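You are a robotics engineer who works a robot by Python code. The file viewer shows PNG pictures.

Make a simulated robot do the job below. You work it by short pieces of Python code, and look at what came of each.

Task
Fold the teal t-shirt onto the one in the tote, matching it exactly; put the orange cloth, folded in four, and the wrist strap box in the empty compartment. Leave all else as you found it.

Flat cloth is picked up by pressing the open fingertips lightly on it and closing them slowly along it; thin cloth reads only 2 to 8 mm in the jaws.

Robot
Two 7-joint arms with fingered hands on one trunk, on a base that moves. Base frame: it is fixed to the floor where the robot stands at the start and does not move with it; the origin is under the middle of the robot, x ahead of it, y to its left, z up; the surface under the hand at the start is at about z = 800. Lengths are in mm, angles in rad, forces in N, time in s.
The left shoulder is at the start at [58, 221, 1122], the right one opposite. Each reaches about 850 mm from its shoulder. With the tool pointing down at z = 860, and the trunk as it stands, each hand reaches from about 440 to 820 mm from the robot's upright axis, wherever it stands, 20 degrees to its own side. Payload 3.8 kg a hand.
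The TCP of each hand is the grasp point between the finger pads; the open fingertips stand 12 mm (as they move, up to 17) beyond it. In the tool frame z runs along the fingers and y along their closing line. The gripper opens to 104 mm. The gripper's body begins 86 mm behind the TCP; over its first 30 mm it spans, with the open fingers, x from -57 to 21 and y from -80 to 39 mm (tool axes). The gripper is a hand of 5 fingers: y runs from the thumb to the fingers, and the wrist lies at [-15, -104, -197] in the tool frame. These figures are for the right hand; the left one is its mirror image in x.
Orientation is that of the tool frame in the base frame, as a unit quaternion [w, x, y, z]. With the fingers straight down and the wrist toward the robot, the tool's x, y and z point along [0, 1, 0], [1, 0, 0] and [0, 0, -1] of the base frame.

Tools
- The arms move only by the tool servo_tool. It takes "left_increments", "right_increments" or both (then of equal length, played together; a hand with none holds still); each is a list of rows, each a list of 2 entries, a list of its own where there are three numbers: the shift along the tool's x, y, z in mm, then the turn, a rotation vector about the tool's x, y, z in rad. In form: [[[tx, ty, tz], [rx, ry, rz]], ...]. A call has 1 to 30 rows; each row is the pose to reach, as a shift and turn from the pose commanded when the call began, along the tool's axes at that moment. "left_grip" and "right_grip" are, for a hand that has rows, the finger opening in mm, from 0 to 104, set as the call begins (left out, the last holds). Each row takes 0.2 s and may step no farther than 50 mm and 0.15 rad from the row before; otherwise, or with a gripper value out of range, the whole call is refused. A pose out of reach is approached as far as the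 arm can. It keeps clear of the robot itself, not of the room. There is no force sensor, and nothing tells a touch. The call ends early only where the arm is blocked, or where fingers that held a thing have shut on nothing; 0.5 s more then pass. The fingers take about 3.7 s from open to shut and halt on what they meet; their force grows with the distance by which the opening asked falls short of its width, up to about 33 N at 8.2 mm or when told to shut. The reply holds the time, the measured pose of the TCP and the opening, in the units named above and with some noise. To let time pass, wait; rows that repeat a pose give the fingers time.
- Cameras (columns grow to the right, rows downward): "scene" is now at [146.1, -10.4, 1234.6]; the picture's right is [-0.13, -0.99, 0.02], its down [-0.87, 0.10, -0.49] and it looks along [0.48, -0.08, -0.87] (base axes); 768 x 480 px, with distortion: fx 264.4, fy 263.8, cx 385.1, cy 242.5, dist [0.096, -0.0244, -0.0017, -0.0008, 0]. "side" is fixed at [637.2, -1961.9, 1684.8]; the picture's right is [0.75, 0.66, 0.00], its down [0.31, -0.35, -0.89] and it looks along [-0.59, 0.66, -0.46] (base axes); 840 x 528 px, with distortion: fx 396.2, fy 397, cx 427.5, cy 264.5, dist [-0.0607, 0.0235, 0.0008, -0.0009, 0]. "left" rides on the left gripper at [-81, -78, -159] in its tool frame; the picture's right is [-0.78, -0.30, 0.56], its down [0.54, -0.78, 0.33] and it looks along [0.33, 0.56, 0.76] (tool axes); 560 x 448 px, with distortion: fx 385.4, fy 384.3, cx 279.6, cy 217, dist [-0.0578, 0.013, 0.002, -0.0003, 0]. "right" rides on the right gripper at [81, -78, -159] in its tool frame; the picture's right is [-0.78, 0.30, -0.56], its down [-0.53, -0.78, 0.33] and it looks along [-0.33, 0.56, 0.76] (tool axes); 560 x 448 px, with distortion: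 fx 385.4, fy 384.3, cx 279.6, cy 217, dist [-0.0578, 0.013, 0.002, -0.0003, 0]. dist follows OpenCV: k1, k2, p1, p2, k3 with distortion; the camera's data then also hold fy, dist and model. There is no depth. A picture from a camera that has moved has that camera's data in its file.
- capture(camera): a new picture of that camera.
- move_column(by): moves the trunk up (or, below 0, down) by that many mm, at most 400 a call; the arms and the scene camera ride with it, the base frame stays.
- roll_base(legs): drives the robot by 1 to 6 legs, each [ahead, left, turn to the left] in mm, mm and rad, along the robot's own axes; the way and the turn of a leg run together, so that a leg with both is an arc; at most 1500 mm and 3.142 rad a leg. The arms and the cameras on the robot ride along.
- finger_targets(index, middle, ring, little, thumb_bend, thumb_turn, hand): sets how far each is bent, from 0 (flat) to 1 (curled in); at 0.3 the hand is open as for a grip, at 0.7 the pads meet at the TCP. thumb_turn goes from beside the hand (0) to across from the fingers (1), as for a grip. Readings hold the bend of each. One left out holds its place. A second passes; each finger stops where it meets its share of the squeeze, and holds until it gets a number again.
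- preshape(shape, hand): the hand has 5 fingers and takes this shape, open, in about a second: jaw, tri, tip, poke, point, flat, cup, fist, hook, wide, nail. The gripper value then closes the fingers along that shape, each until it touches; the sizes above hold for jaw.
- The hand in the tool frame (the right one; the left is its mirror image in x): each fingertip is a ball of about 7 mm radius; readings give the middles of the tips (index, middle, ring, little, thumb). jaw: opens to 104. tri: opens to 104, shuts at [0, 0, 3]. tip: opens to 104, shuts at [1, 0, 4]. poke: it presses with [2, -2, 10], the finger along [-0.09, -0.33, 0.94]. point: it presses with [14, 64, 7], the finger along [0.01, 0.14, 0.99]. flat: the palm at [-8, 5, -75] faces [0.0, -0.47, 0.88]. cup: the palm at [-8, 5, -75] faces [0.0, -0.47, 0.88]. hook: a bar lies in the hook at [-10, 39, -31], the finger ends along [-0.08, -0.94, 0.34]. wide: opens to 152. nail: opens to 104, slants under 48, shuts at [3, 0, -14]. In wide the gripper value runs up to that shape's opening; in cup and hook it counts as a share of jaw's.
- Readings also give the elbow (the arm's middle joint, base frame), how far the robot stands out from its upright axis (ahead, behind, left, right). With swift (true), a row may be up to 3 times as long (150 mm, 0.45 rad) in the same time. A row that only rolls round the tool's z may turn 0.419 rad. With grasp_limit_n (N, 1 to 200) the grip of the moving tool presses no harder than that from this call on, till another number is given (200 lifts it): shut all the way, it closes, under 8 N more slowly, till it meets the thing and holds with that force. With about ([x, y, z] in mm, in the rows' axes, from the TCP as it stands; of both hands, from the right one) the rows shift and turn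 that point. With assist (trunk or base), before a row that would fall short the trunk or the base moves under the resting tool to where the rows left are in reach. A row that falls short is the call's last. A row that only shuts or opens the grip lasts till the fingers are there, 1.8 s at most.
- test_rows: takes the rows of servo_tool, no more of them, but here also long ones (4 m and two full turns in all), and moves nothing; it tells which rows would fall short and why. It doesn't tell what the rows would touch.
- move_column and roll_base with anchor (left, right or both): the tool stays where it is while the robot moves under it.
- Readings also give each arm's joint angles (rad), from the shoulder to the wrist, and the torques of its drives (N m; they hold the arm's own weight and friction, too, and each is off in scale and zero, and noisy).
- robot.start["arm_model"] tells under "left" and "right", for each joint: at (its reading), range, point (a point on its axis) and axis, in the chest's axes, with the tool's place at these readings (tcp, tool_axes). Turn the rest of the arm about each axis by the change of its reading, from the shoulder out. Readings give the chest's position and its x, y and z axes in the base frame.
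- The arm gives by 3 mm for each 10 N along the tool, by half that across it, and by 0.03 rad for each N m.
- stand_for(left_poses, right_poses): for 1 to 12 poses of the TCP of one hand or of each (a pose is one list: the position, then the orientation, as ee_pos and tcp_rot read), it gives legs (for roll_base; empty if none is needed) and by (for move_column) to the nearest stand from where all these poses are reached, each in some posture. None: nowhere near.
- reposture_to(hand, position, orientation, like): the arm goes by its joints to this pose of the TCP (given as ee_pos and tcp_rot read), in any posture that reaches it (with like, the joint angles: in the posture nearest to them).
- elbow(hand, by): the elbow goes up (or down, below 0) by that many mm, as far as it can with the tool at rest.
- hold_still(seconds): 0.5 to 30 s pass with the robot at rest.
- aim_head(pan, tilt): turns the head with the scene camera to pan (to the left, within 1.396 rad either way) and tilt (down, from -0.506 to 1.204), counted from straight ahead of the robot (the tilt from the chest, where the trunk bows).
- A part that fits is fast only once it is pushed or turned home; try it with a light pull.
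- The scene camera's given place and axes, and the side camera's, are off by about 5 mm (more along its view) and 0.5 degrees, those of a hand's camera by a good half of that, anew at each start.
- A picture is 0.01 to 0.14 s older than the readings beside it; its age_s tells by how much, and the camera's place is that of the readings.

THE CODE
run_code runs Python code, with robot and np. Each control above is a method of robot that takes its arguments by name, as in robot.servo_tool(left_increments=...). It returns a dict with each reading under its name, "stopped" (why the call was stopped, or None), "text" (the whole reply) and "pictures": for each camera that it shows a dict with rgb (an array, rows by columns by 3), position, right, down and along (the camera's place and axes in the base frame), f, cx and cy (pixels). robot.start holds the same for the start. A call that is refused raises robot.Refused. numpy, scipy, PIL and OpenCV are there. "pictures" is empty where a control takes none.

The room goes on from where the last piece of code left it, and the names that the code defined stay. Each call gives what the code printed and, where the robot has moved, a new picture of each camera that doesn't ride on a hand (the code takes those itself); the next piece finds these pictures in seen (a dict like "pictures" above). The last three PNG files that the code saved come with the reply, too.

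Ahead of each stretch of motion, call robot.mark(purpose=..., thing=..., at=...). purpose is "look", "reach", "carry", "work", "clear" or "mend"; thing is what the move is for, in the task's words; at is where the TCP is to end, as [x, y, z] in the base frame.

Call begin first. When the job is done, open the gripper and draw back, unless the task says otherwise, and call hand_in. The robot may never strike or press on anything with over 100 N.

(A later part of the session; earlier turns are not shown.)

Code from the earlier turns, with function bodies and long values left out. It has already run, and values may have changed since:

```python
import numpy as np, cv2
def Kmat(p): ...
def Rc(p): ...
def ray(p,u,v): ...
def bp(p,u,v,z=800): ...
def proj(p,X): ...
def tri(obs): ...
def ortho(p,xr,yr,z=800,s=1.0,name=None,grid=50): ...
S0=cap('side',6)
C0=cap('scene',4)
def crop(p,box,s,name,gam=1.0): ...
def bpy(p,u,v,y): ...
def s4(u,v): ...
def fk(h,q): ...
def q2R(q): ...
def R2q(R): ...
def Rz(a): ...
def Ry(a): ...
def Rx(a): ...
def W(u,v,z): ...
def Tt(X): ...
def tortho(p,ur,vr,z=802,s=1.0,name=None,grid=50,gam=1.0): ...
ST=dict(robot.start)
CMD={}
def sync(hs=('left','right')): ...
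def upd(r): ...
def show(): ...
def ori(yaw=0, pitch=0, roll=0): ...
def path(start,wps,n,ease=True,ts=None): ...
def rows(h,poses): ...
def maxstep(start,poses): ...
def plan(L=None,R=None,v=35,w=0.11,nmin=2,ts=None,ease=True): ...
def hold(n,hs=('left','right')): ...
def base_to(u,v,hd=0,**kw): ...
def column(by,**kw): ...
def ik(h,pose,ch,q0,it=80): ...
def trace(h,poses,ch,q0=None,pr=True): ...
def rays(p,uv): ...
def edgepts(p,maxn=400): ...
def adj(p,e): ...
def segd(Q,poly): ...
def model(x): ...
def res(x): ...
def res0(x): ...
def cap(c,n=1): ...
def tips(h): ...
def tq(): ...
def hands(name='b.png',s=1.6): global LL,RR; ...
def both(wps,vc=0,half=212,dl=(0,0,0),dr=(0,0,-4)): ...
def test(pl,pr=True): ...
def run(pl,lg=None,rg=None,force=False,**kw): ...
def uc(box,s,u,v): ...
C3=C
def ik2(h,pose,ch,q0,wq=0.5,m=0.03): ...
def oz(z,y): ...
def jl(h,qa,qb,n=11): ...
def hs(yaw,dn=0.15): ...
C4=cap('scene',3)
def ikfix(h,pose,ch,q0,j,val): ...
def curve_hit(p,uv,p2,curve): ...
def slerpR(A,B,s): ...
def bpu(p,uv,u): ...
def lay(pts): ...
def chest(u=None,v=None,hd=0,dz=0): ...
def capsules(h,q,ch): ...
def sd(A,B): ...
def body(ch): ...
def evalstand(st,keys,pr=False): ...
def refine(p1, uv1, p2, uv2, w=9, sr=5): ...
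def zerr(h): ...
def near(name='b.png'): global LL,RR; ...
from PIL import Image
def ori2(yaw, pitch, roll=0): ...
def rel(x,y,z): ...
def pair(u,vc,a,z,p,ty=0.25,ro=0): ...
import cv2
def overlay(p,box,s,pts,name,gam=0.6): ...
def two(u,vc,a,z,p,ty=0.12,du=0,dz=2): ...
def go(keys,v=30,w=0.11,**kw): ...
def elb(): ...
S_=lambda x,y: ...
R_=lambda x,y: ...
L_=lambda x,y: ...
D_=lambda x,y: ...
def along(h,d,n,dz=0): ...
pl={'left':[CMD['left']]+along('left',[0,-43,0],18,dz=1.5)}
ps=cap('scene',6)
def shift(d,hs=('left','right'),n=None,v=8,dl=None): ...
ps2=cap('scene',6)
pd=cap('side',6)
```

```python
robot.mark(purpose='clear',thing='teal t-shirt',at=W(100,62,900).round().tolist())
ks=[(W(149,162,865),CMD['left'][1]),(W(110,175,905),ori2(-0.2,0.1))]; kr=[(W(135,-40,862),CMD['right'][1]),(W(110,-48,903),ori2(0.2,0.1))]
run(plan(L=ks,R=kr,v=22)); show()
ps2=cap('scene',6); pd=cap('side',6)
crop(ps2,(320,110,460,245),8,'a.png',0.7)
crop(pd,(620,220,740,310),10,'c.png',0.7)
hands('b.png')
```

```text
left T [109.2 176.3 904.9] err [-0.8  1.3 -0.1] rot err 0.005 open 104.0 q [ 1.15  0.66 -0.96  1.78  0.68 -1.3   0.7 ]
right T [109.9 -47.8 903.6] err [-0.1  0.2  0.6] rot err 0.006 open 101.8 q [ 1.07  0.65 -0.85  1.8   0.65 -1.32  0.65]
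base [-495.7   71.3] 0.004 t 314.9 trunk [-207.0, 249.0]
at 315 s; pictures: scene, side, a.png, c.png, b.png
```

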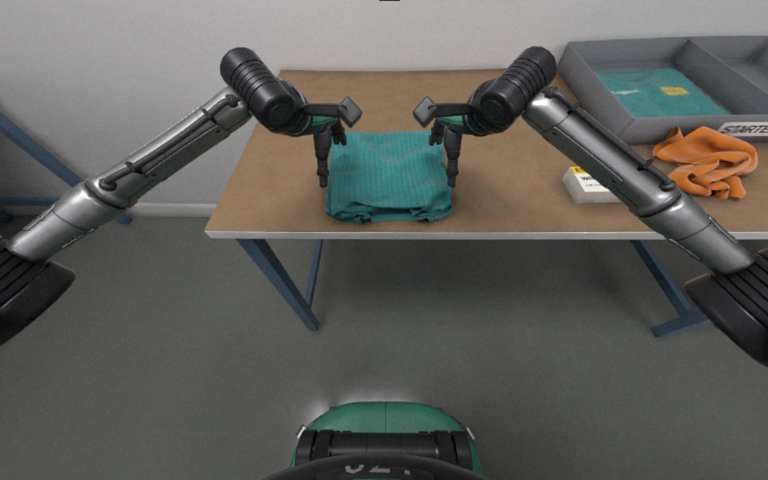

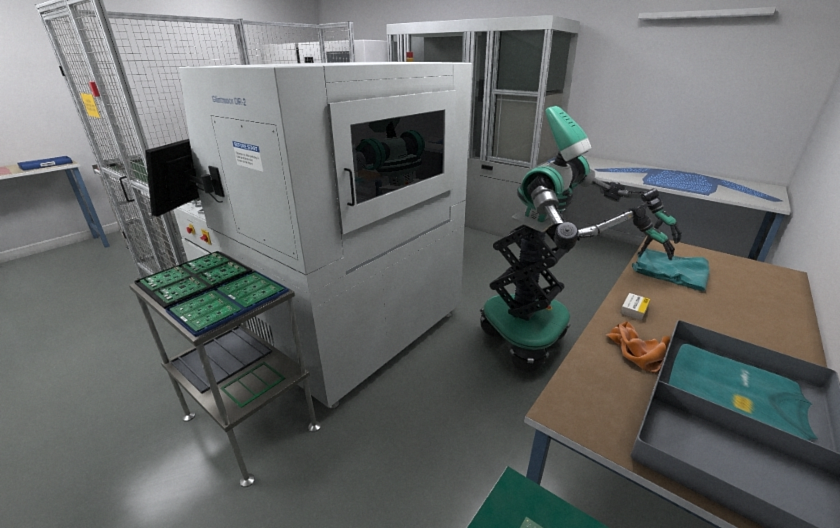

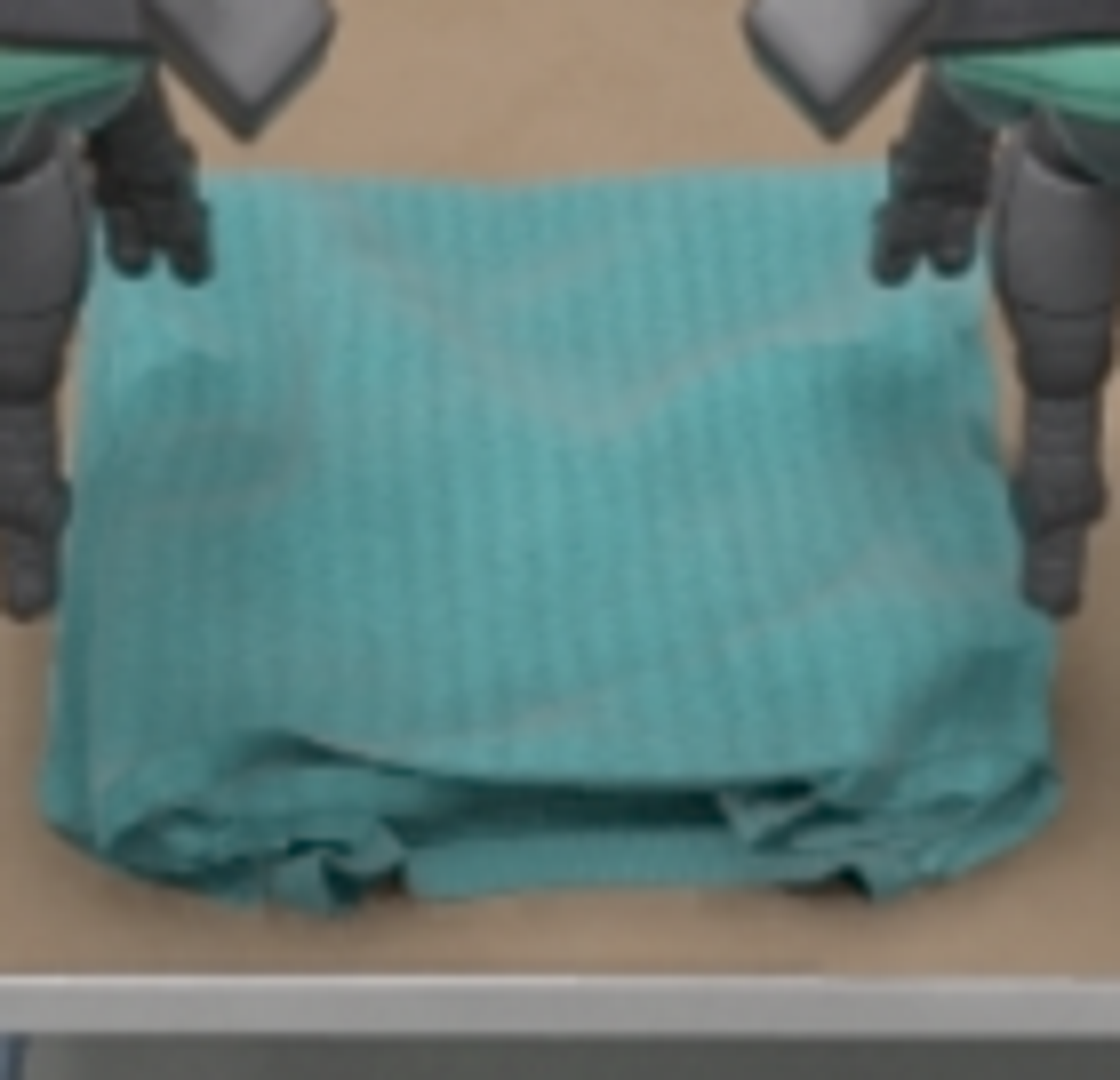

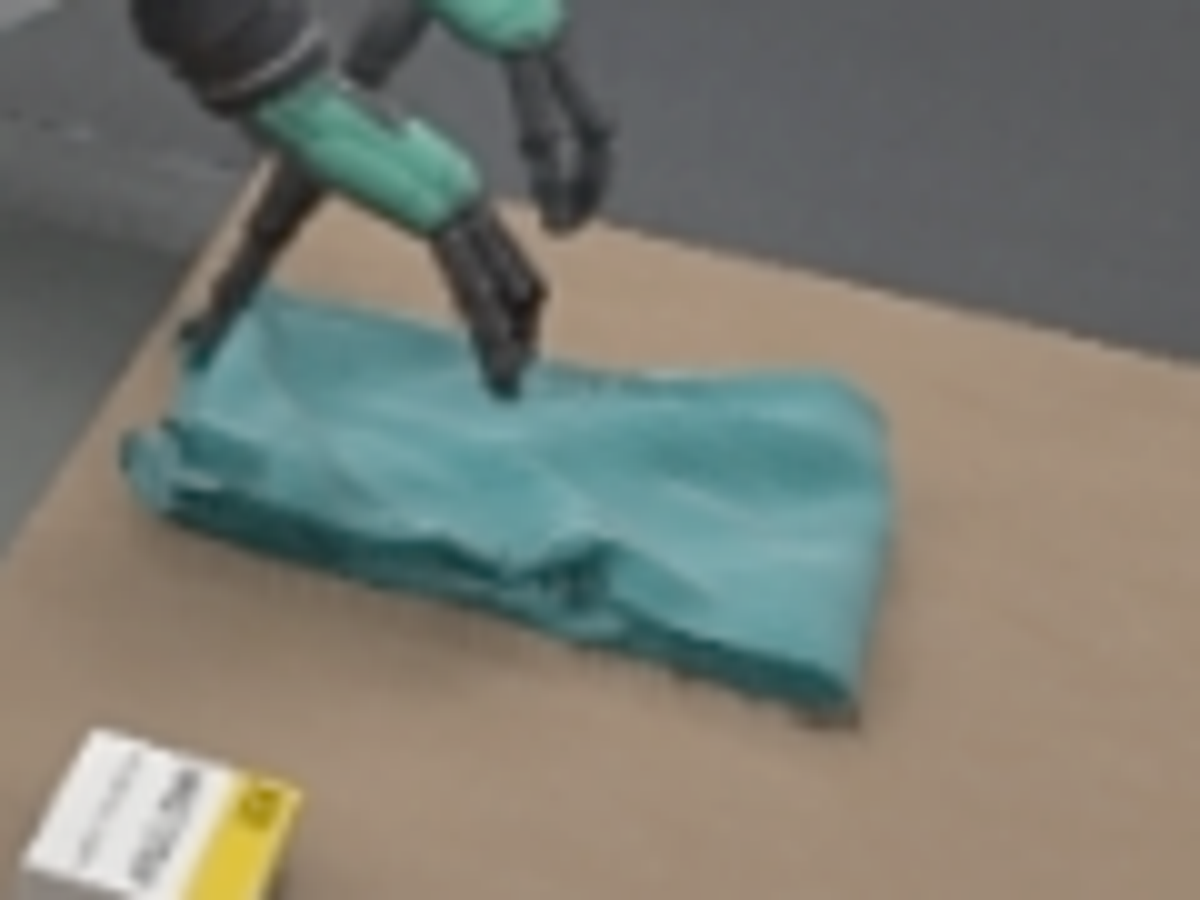

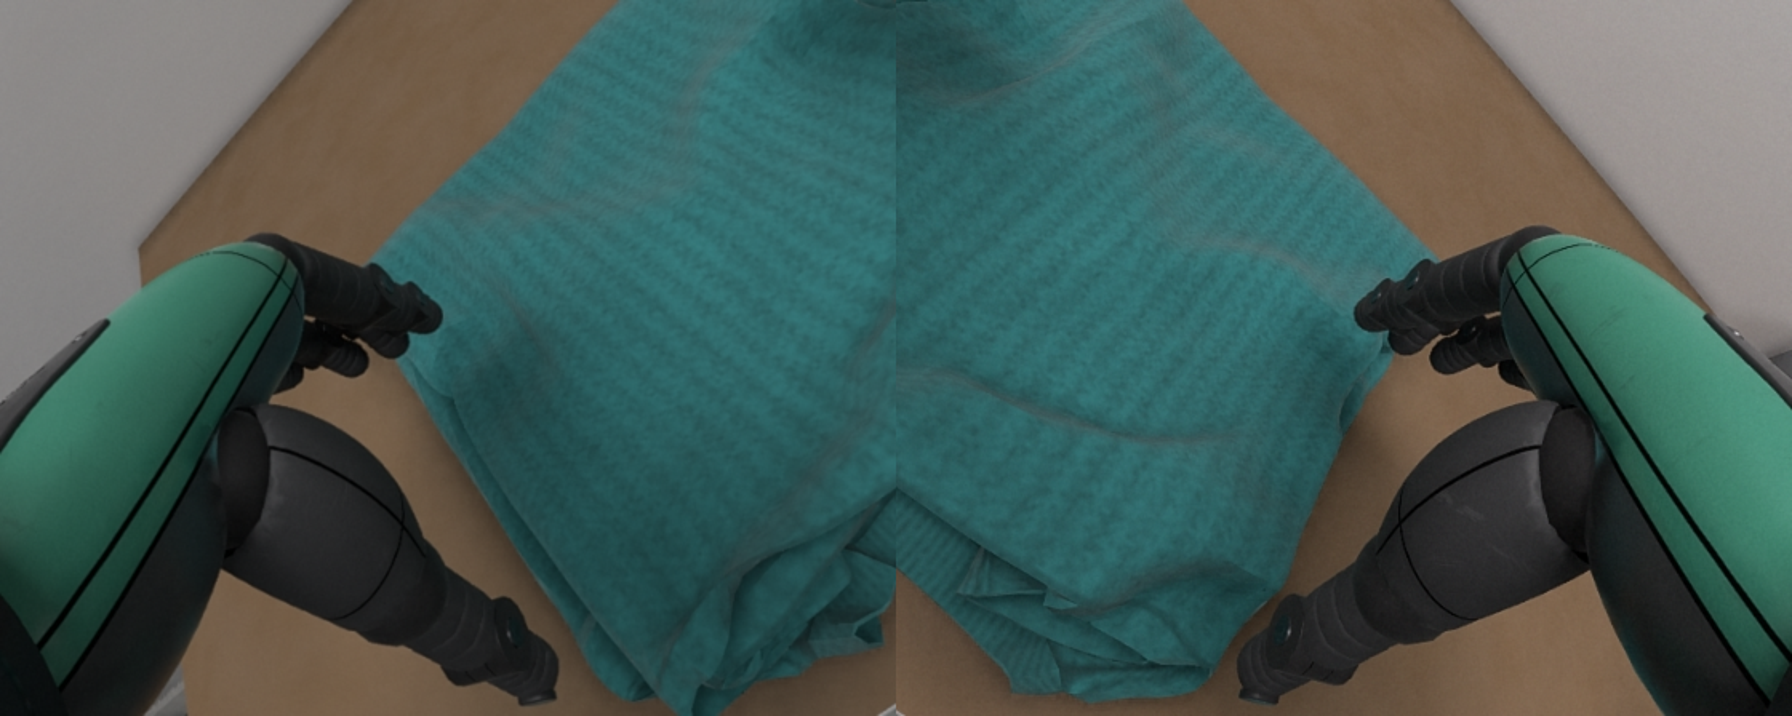

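```python
tortho(pd,(-20,400),(-130,280),820,2,'a.png',gam=0.7)
tortho(LL,(-20,400),(20,280),820,2.4,'b.png',gam=0.6); tortho(RR,(-20,400),(-130,130),820,2.4,'c.png',gam=0.6)
Image.fromarray(np.hstack([np.array(Image.open('b.png').convert('RGB')),np.array(Image.open('c.png').convert('RGB'))])).save('b.png')
tortho(ps2,(-20,400),(-130,280),812,2,'c.png',gam=0.7)
```

```text
at 315 s; pictures: a.png, b.png, c.png
```

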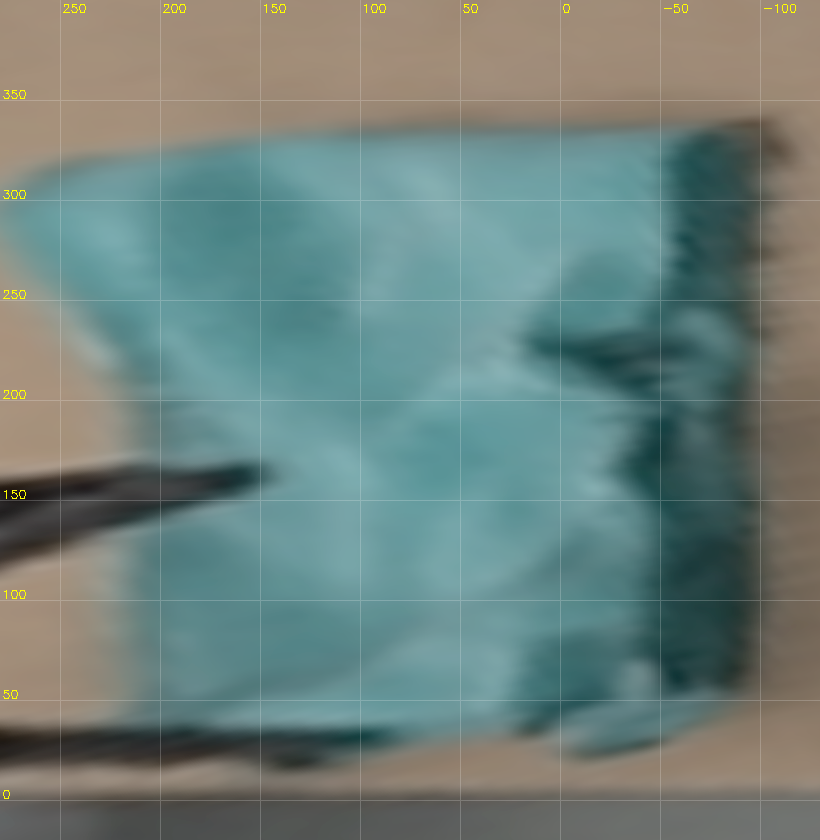

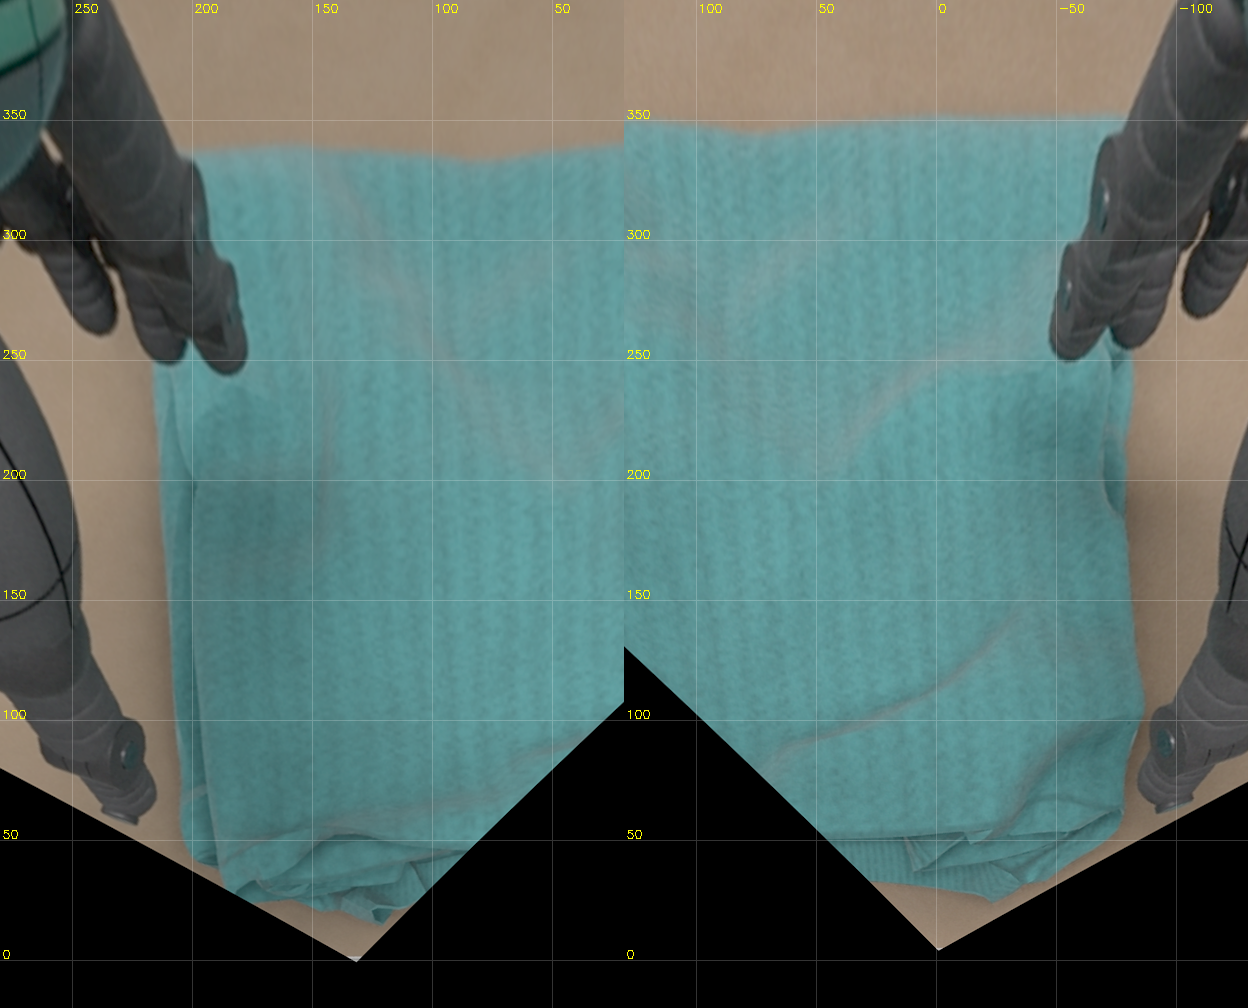

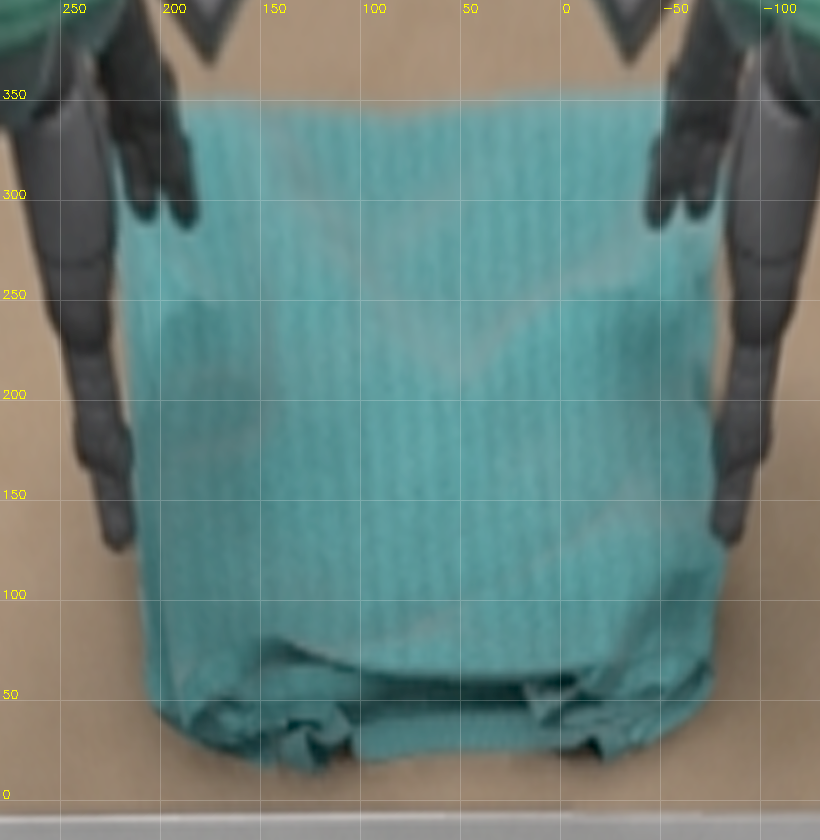

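```python
tortho(C0,(-100,750),(-450,480),806,1.0,'a.png',gam=0.8)
tortho(S0,(-100,750),(-450,480),806,1.0,'b.png',gam=0.8)
Image.fromarray(np.hstack([np.array(Image.open('a.png').convert('RGB')),np.array(Image.open('b.png').convert('RGB'))])).save('a.png')
Image.fromarray(np.hstack([C3['rgb'],C4['rgb']])).save('b.png')
```

```text
at 315 s; pictures: a.png, b.png
```

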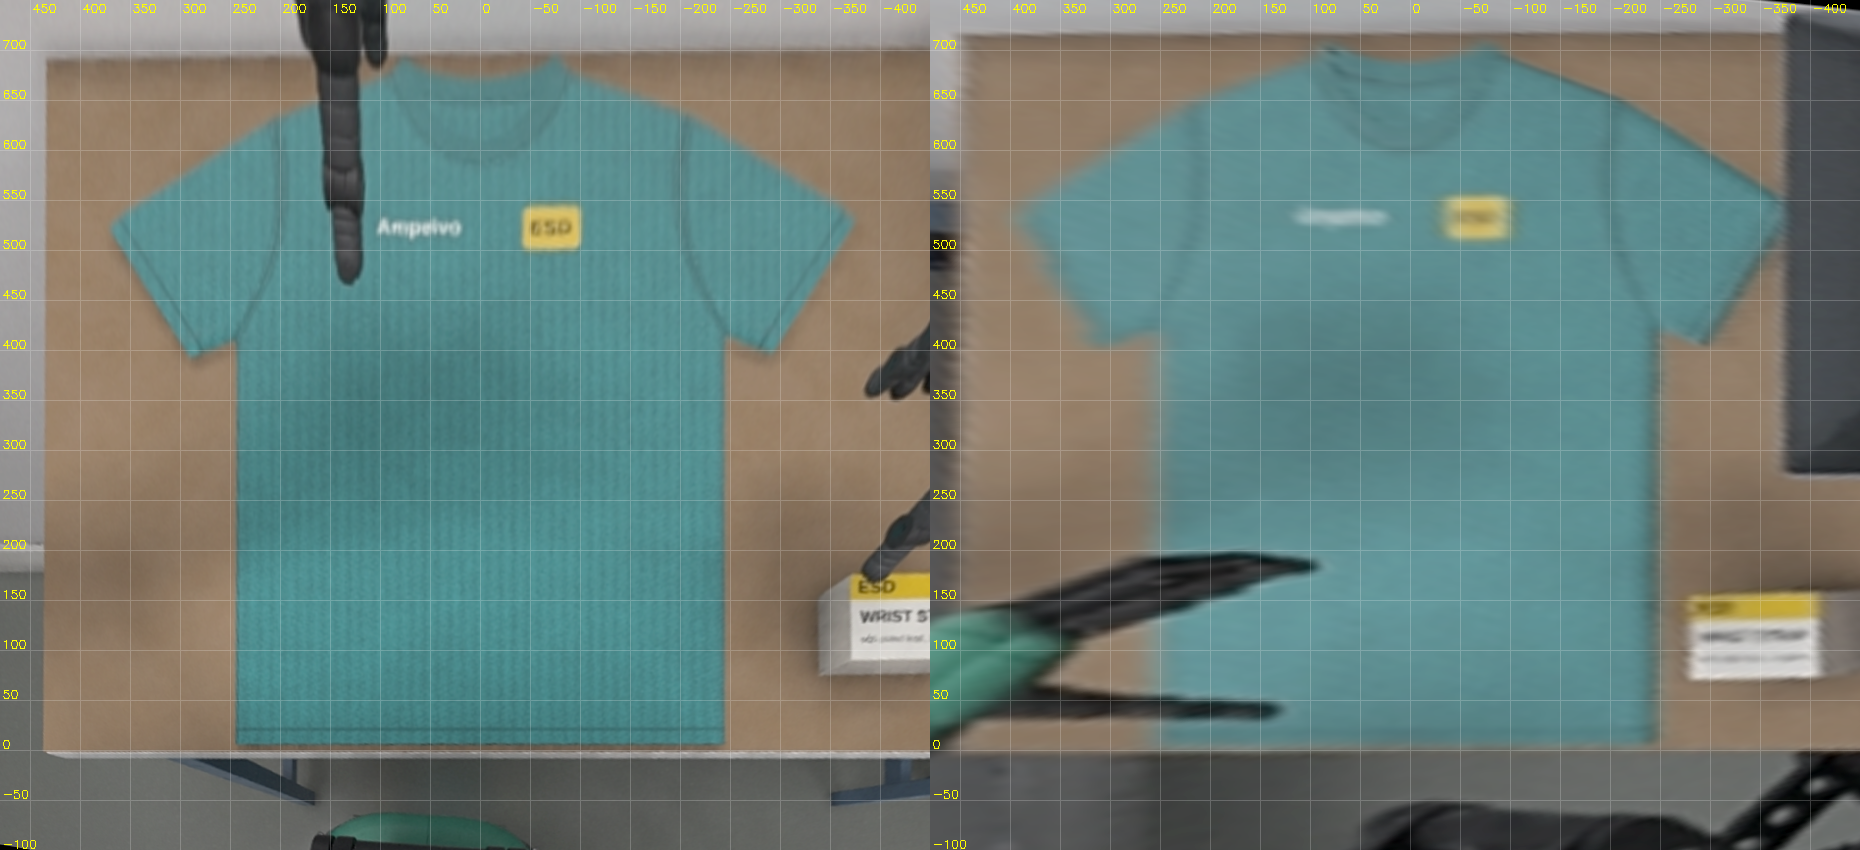

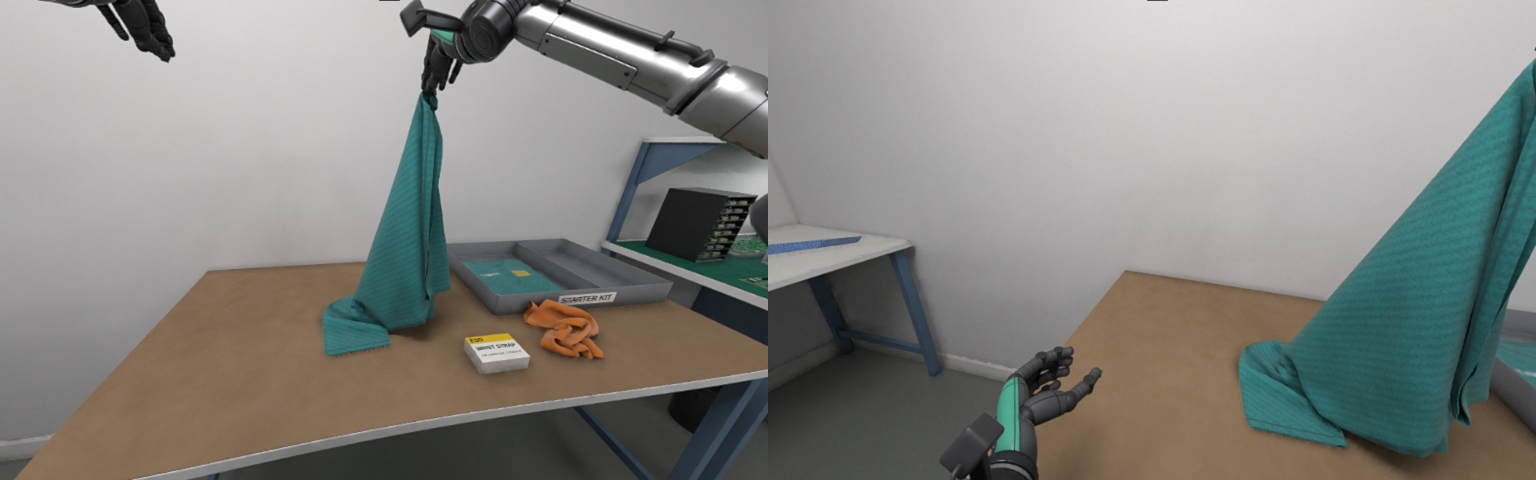

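```python
robot.mark(purpose='reach',thing='teal t-shirt collar',at=W(45,56,832).round().tolist())
ks=[two(30,60,85,900,0.6,0.3),two(-12,57,54,842,1.08,0.4)]
pl=plan(L=[k[0] for k in ks],R=[k[1] for k in ks],v=26,nmin=12); print(len(pl['left']))
run(pl,lg=32,rg=32); show(); elb(); print(tips('left'),tips('right'))
hands('b.png'); ps=cap('scene',4)
crop(ps,(320,170,460,260),10,'a.png',0.7)
```

```text
12
left T [-13.2 111.9 844.3] err [-1.2  0.9  1.3] rot err 0.006 open 31.4 q [ 0.27  0.79 -0.95  2.07 -1.46 -0.66  1.96]
right T [-12.2   3.  840.7] err [-0.2  0.  -0.3] rot err 0.003 open 31.4 q [ 0.02  0.69 -0.65  2.08 -1.65 -0.46  2.05]
base [-495.7   71.3] 0.004 t 317.8 trunk [-207.0, 249.0]
elbows [-398.  479.  908.] [-445. -326.  890.]
[[ -2.8 100.8 863.4]
 [  4.7 115.8 862.9]
 [  6.7 132.8 865.3]
 [  4.5 150.7 873.4]
 [-21.1 115.1 821.8]] [[ -1.1  14.  858.9]
 [  5.8  -1.7 859.6]
 [  9.6 -18.  860.4]
 [  6.3 -35.7 868.5]
 [-20.1  -0.3 818.5]]
at 318 s; pictures: scene, side, b.png, a.png
```

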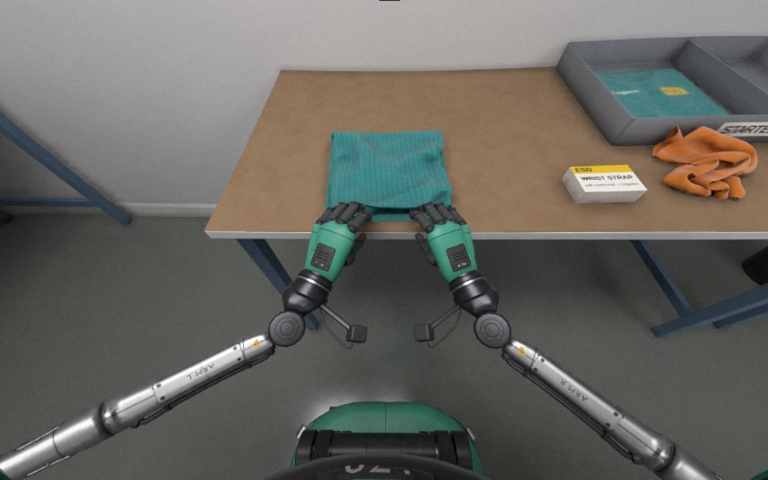

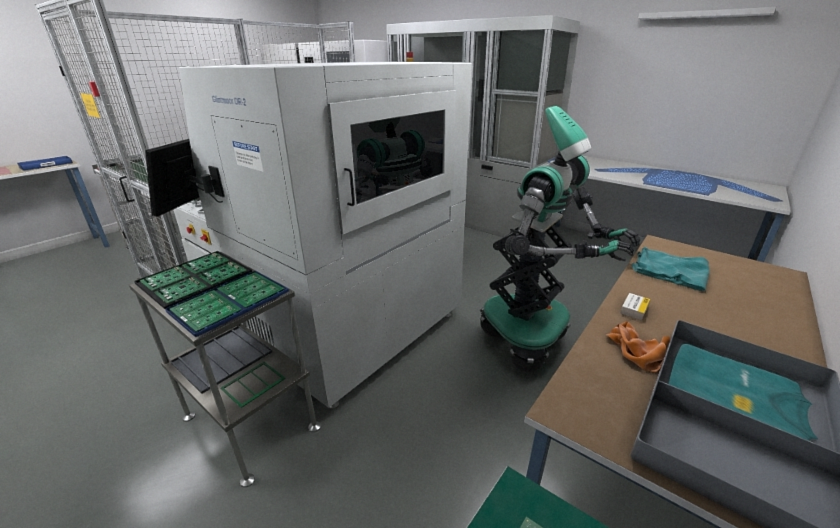

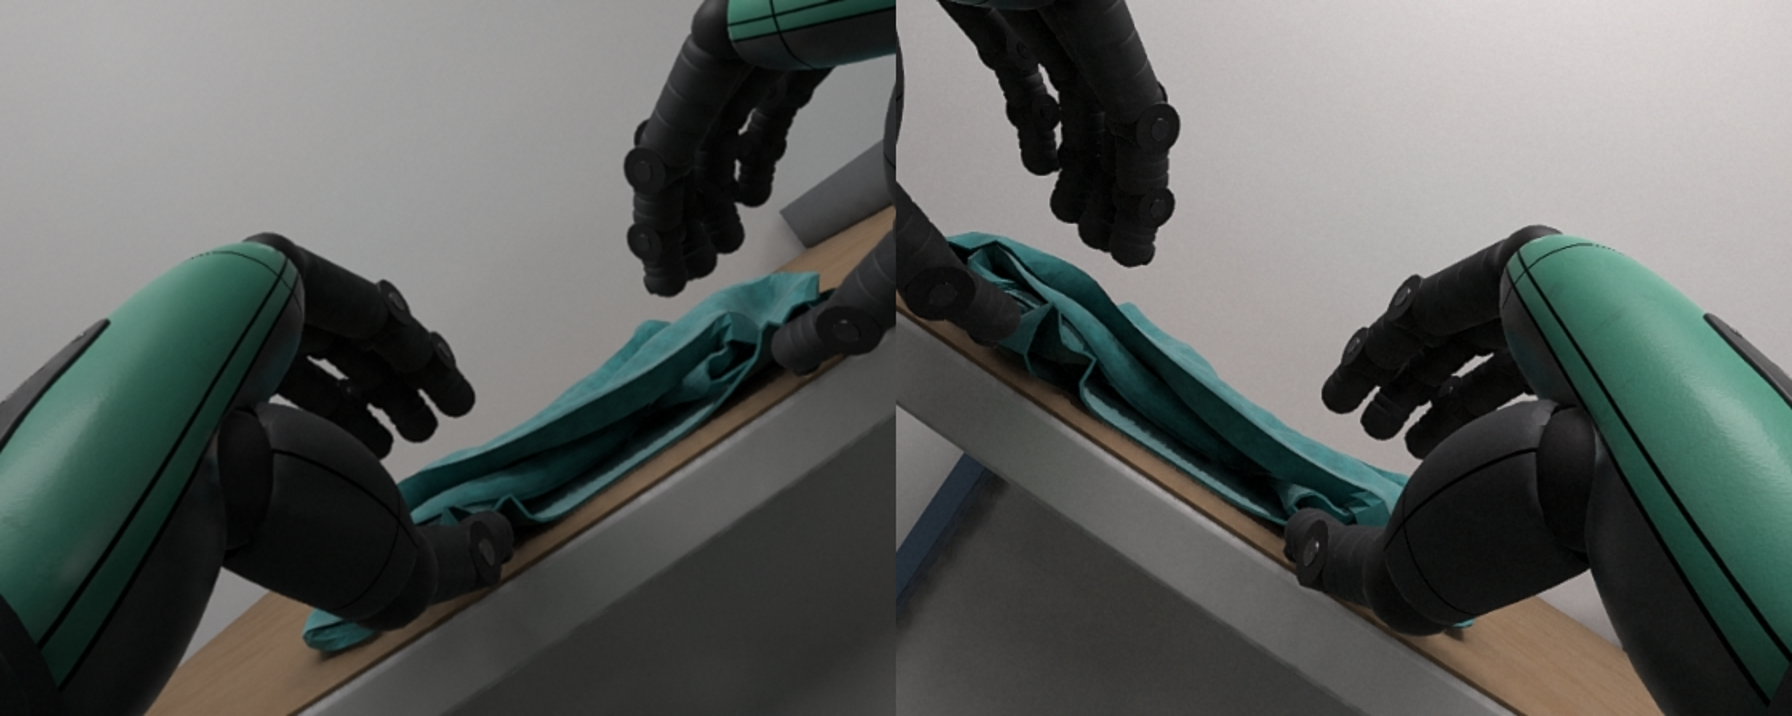

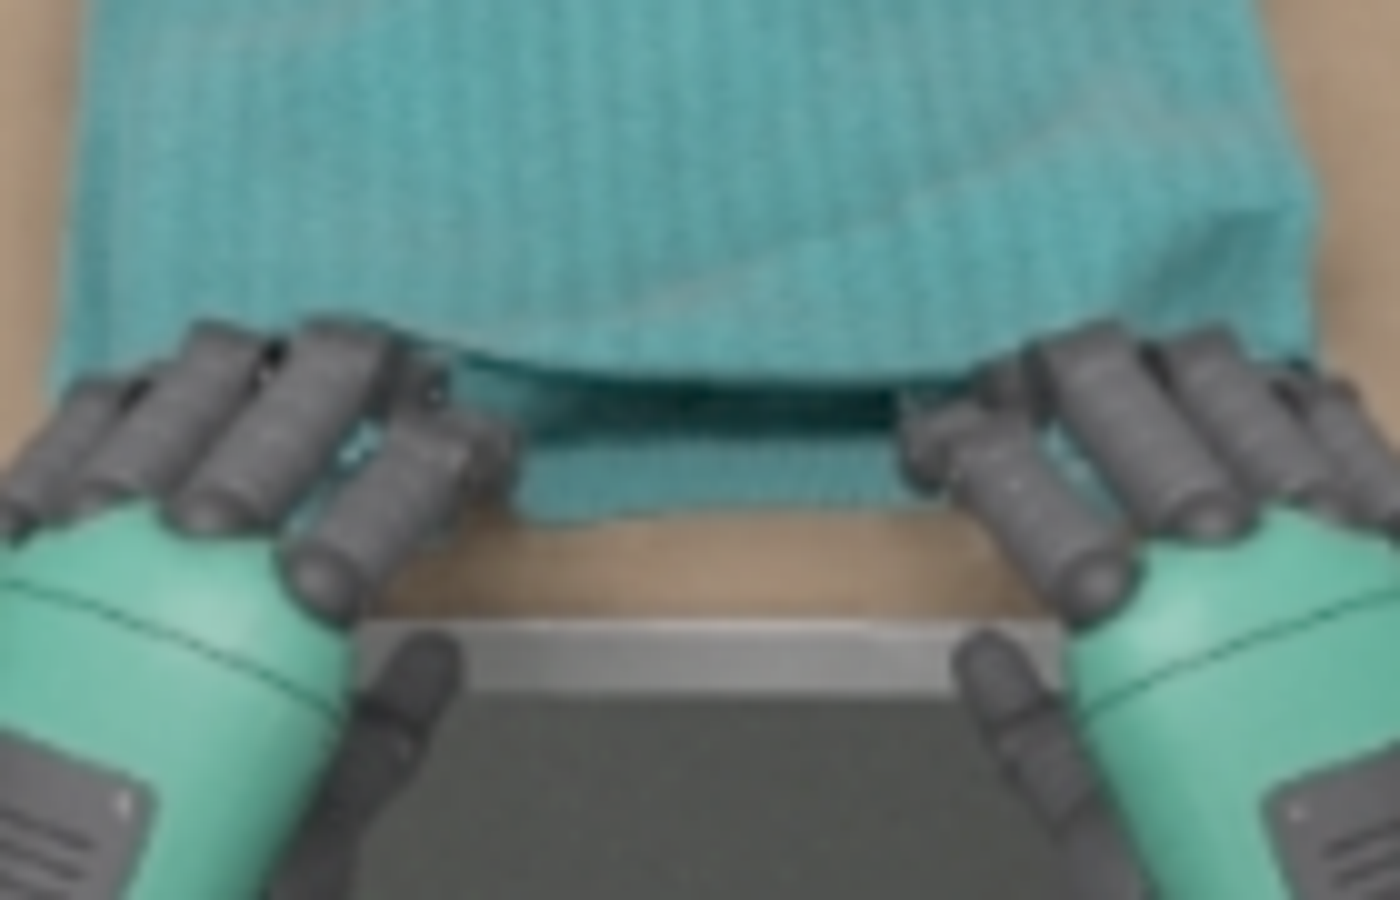

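```python
def vortho(p,u,vr,zr,s,gam=0.55,grid=10):
    vs=np.arange(vr[1],vr[0],-1/s); zs=np.arange(zr[1],zr[0],-1/s)
    V,Z=np.meshgrid(vs,zs); O_=W(u,0,0); ev=W(u,1,0)-O_
    X=O_+V[...,None]*ev+Z[...,None]*np.array([0,0,1.]); q=proj(p,X).astype(np.float32)
    im=cv2.remap((255*(p['rgb']/255.)**gam).astype(np.uint8),q[...,0],q[...,1],cv2.INTER_CUBIC); ov=im.copy()
    for v in range(int(np.ceil(vr[0]/grid))*grid,vr[1],grid):
        x=int((vr[1]-v)*s); cv2.line(ov,(x,0),(x,im.shape[0]),(255,255,255),1)
        if v%(2*grid)==0: cv2.putText(im,str(v),(x+2,12),0,0.4,(255,255,0),1); cv2.putText(ov,str(v),(x+2,12),0,0.4,(255,255,0),1)
    for z in range(int(np.ceil(zr[0]/grid))*grid,zr[1],grid):
        y=int((zr[1]-z)*s); cv2.line(ov,(0,y),(im.shape[1],y),(255,255,255),1); cv2.putText(im,str(z),(2,y-2),0,0.4,(255,255,0),1); cv2.putText(ov,str(z),(2,y-2),0,0.4,(255,255,0),1)
    return cv2.addWeighted(im,0.85,ov,0.15,0)
LL=cap('left',5);RR=cap('right',5)
Image.fromarray(np.vstack([vortho(LL,24,(-90,220),(790,870),5),vortho(RR,24,(-90,220),(790,870),5)])).save('a.png')
```

```text
at 318 s; pictures: a.png
```

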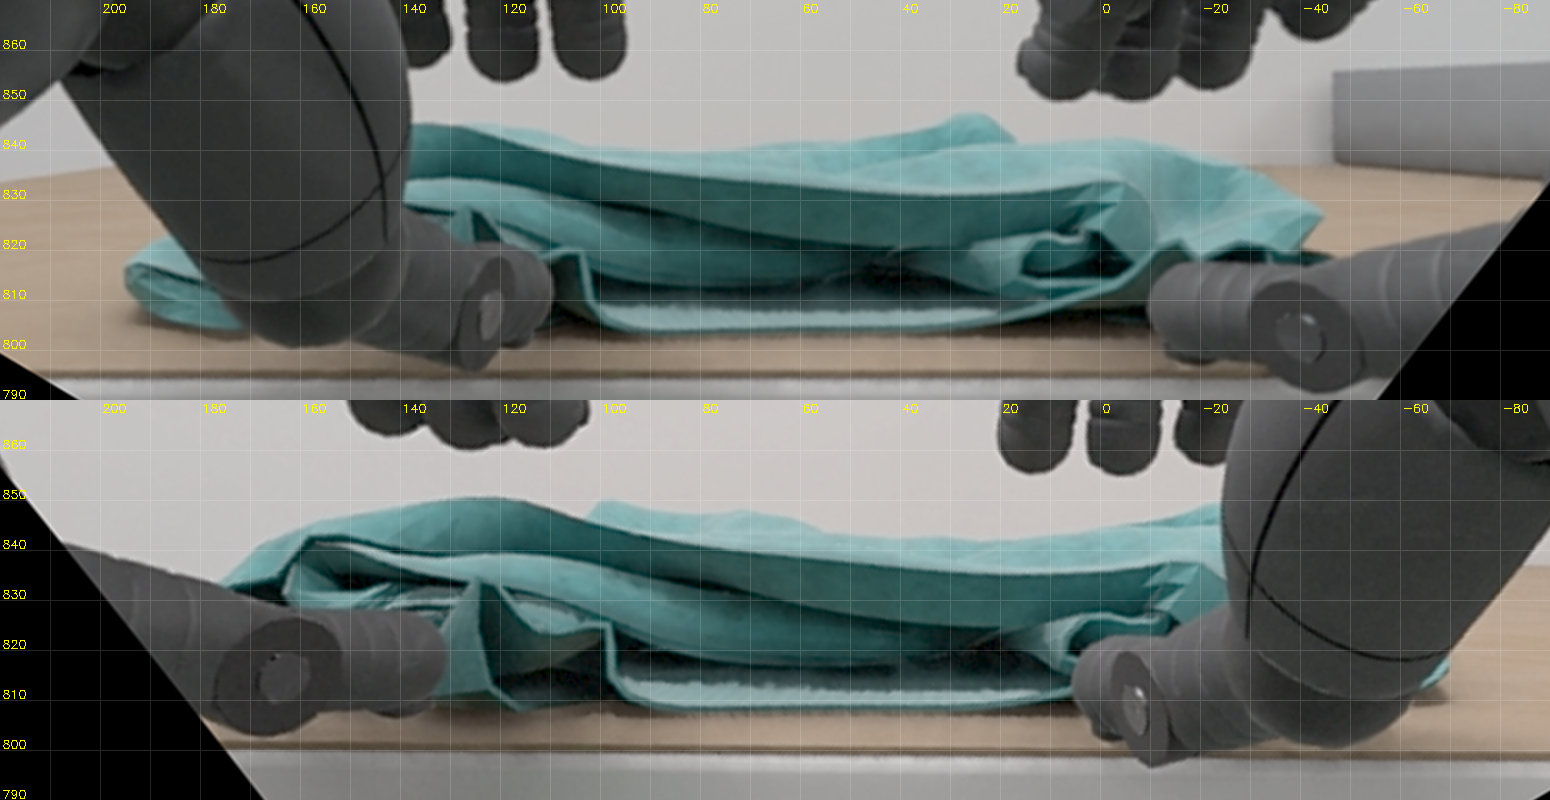

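```python
def thumb_at(h,u,v,z,R):
    t=np.array(ST[h+'_fingertips'])[4]; return (W(u,v,z)-R@t,R)
Rl=ori2(-0.4,0.97); Rr=ori2(0.4,0.97)
pl=plan(L=[thumb_at('left',0,118,811.5,Rl),thumb_at('left',18,114,810.5,Rl),thumb_at('left',36,109,811,Rl)],
        R=[thumb_at('right',3,-19,815.5,Rr),thumb_at('right',24,-16,815,Rr),thumb_at('right',42,-11,815.5,Rr)],v=9)
print(len(pl['left'])); run(pl); show(); print(tips('left'),tips('right'))
hands('b.png')
Image.fromarray(np.vstack([vortho(LL,30,(-90,220),(790,870),5),vortho(RR,30,(-90,220),(790,870),5)])).save('a.png')
```

```text
16
left T [ 45.2 106.1 833.3] err [-1.   1.1  0.8] rot err 0.006 open 31.4 q [ 0.41  0.7  -0.92  1.94 -1.13 -0.53  1.74]
right T [ 51.7  -7.1 836.8] err [-0.4 -0.2  0.2] rot err 0.004 open 31.4 q [ 0.2   0.65 -0.63  1.96 -1.16 -0.33  1.69]
base [-495.7   71.3] 0.004 t 321.5 trunk [-207.0, 249.0]
[[ 57.4  94.3 850.8]
 [ 64.9 109.3 850.1]
 [ 67.2 126.1 852.9]
 [ 65.9 143.7 861.9]
 [ 34.9 110.1 811.9]] [[ 64.6   4.6 853.3]
 [ 71.6 -11.  853.9]
 [ 75.5 -27.3 855. ]
 [ 73.1 -44.7 864.1]
 [ 41.7 -11.3 815.7]]
at 322 s; pictures: scene, side, b.png, a.png
```

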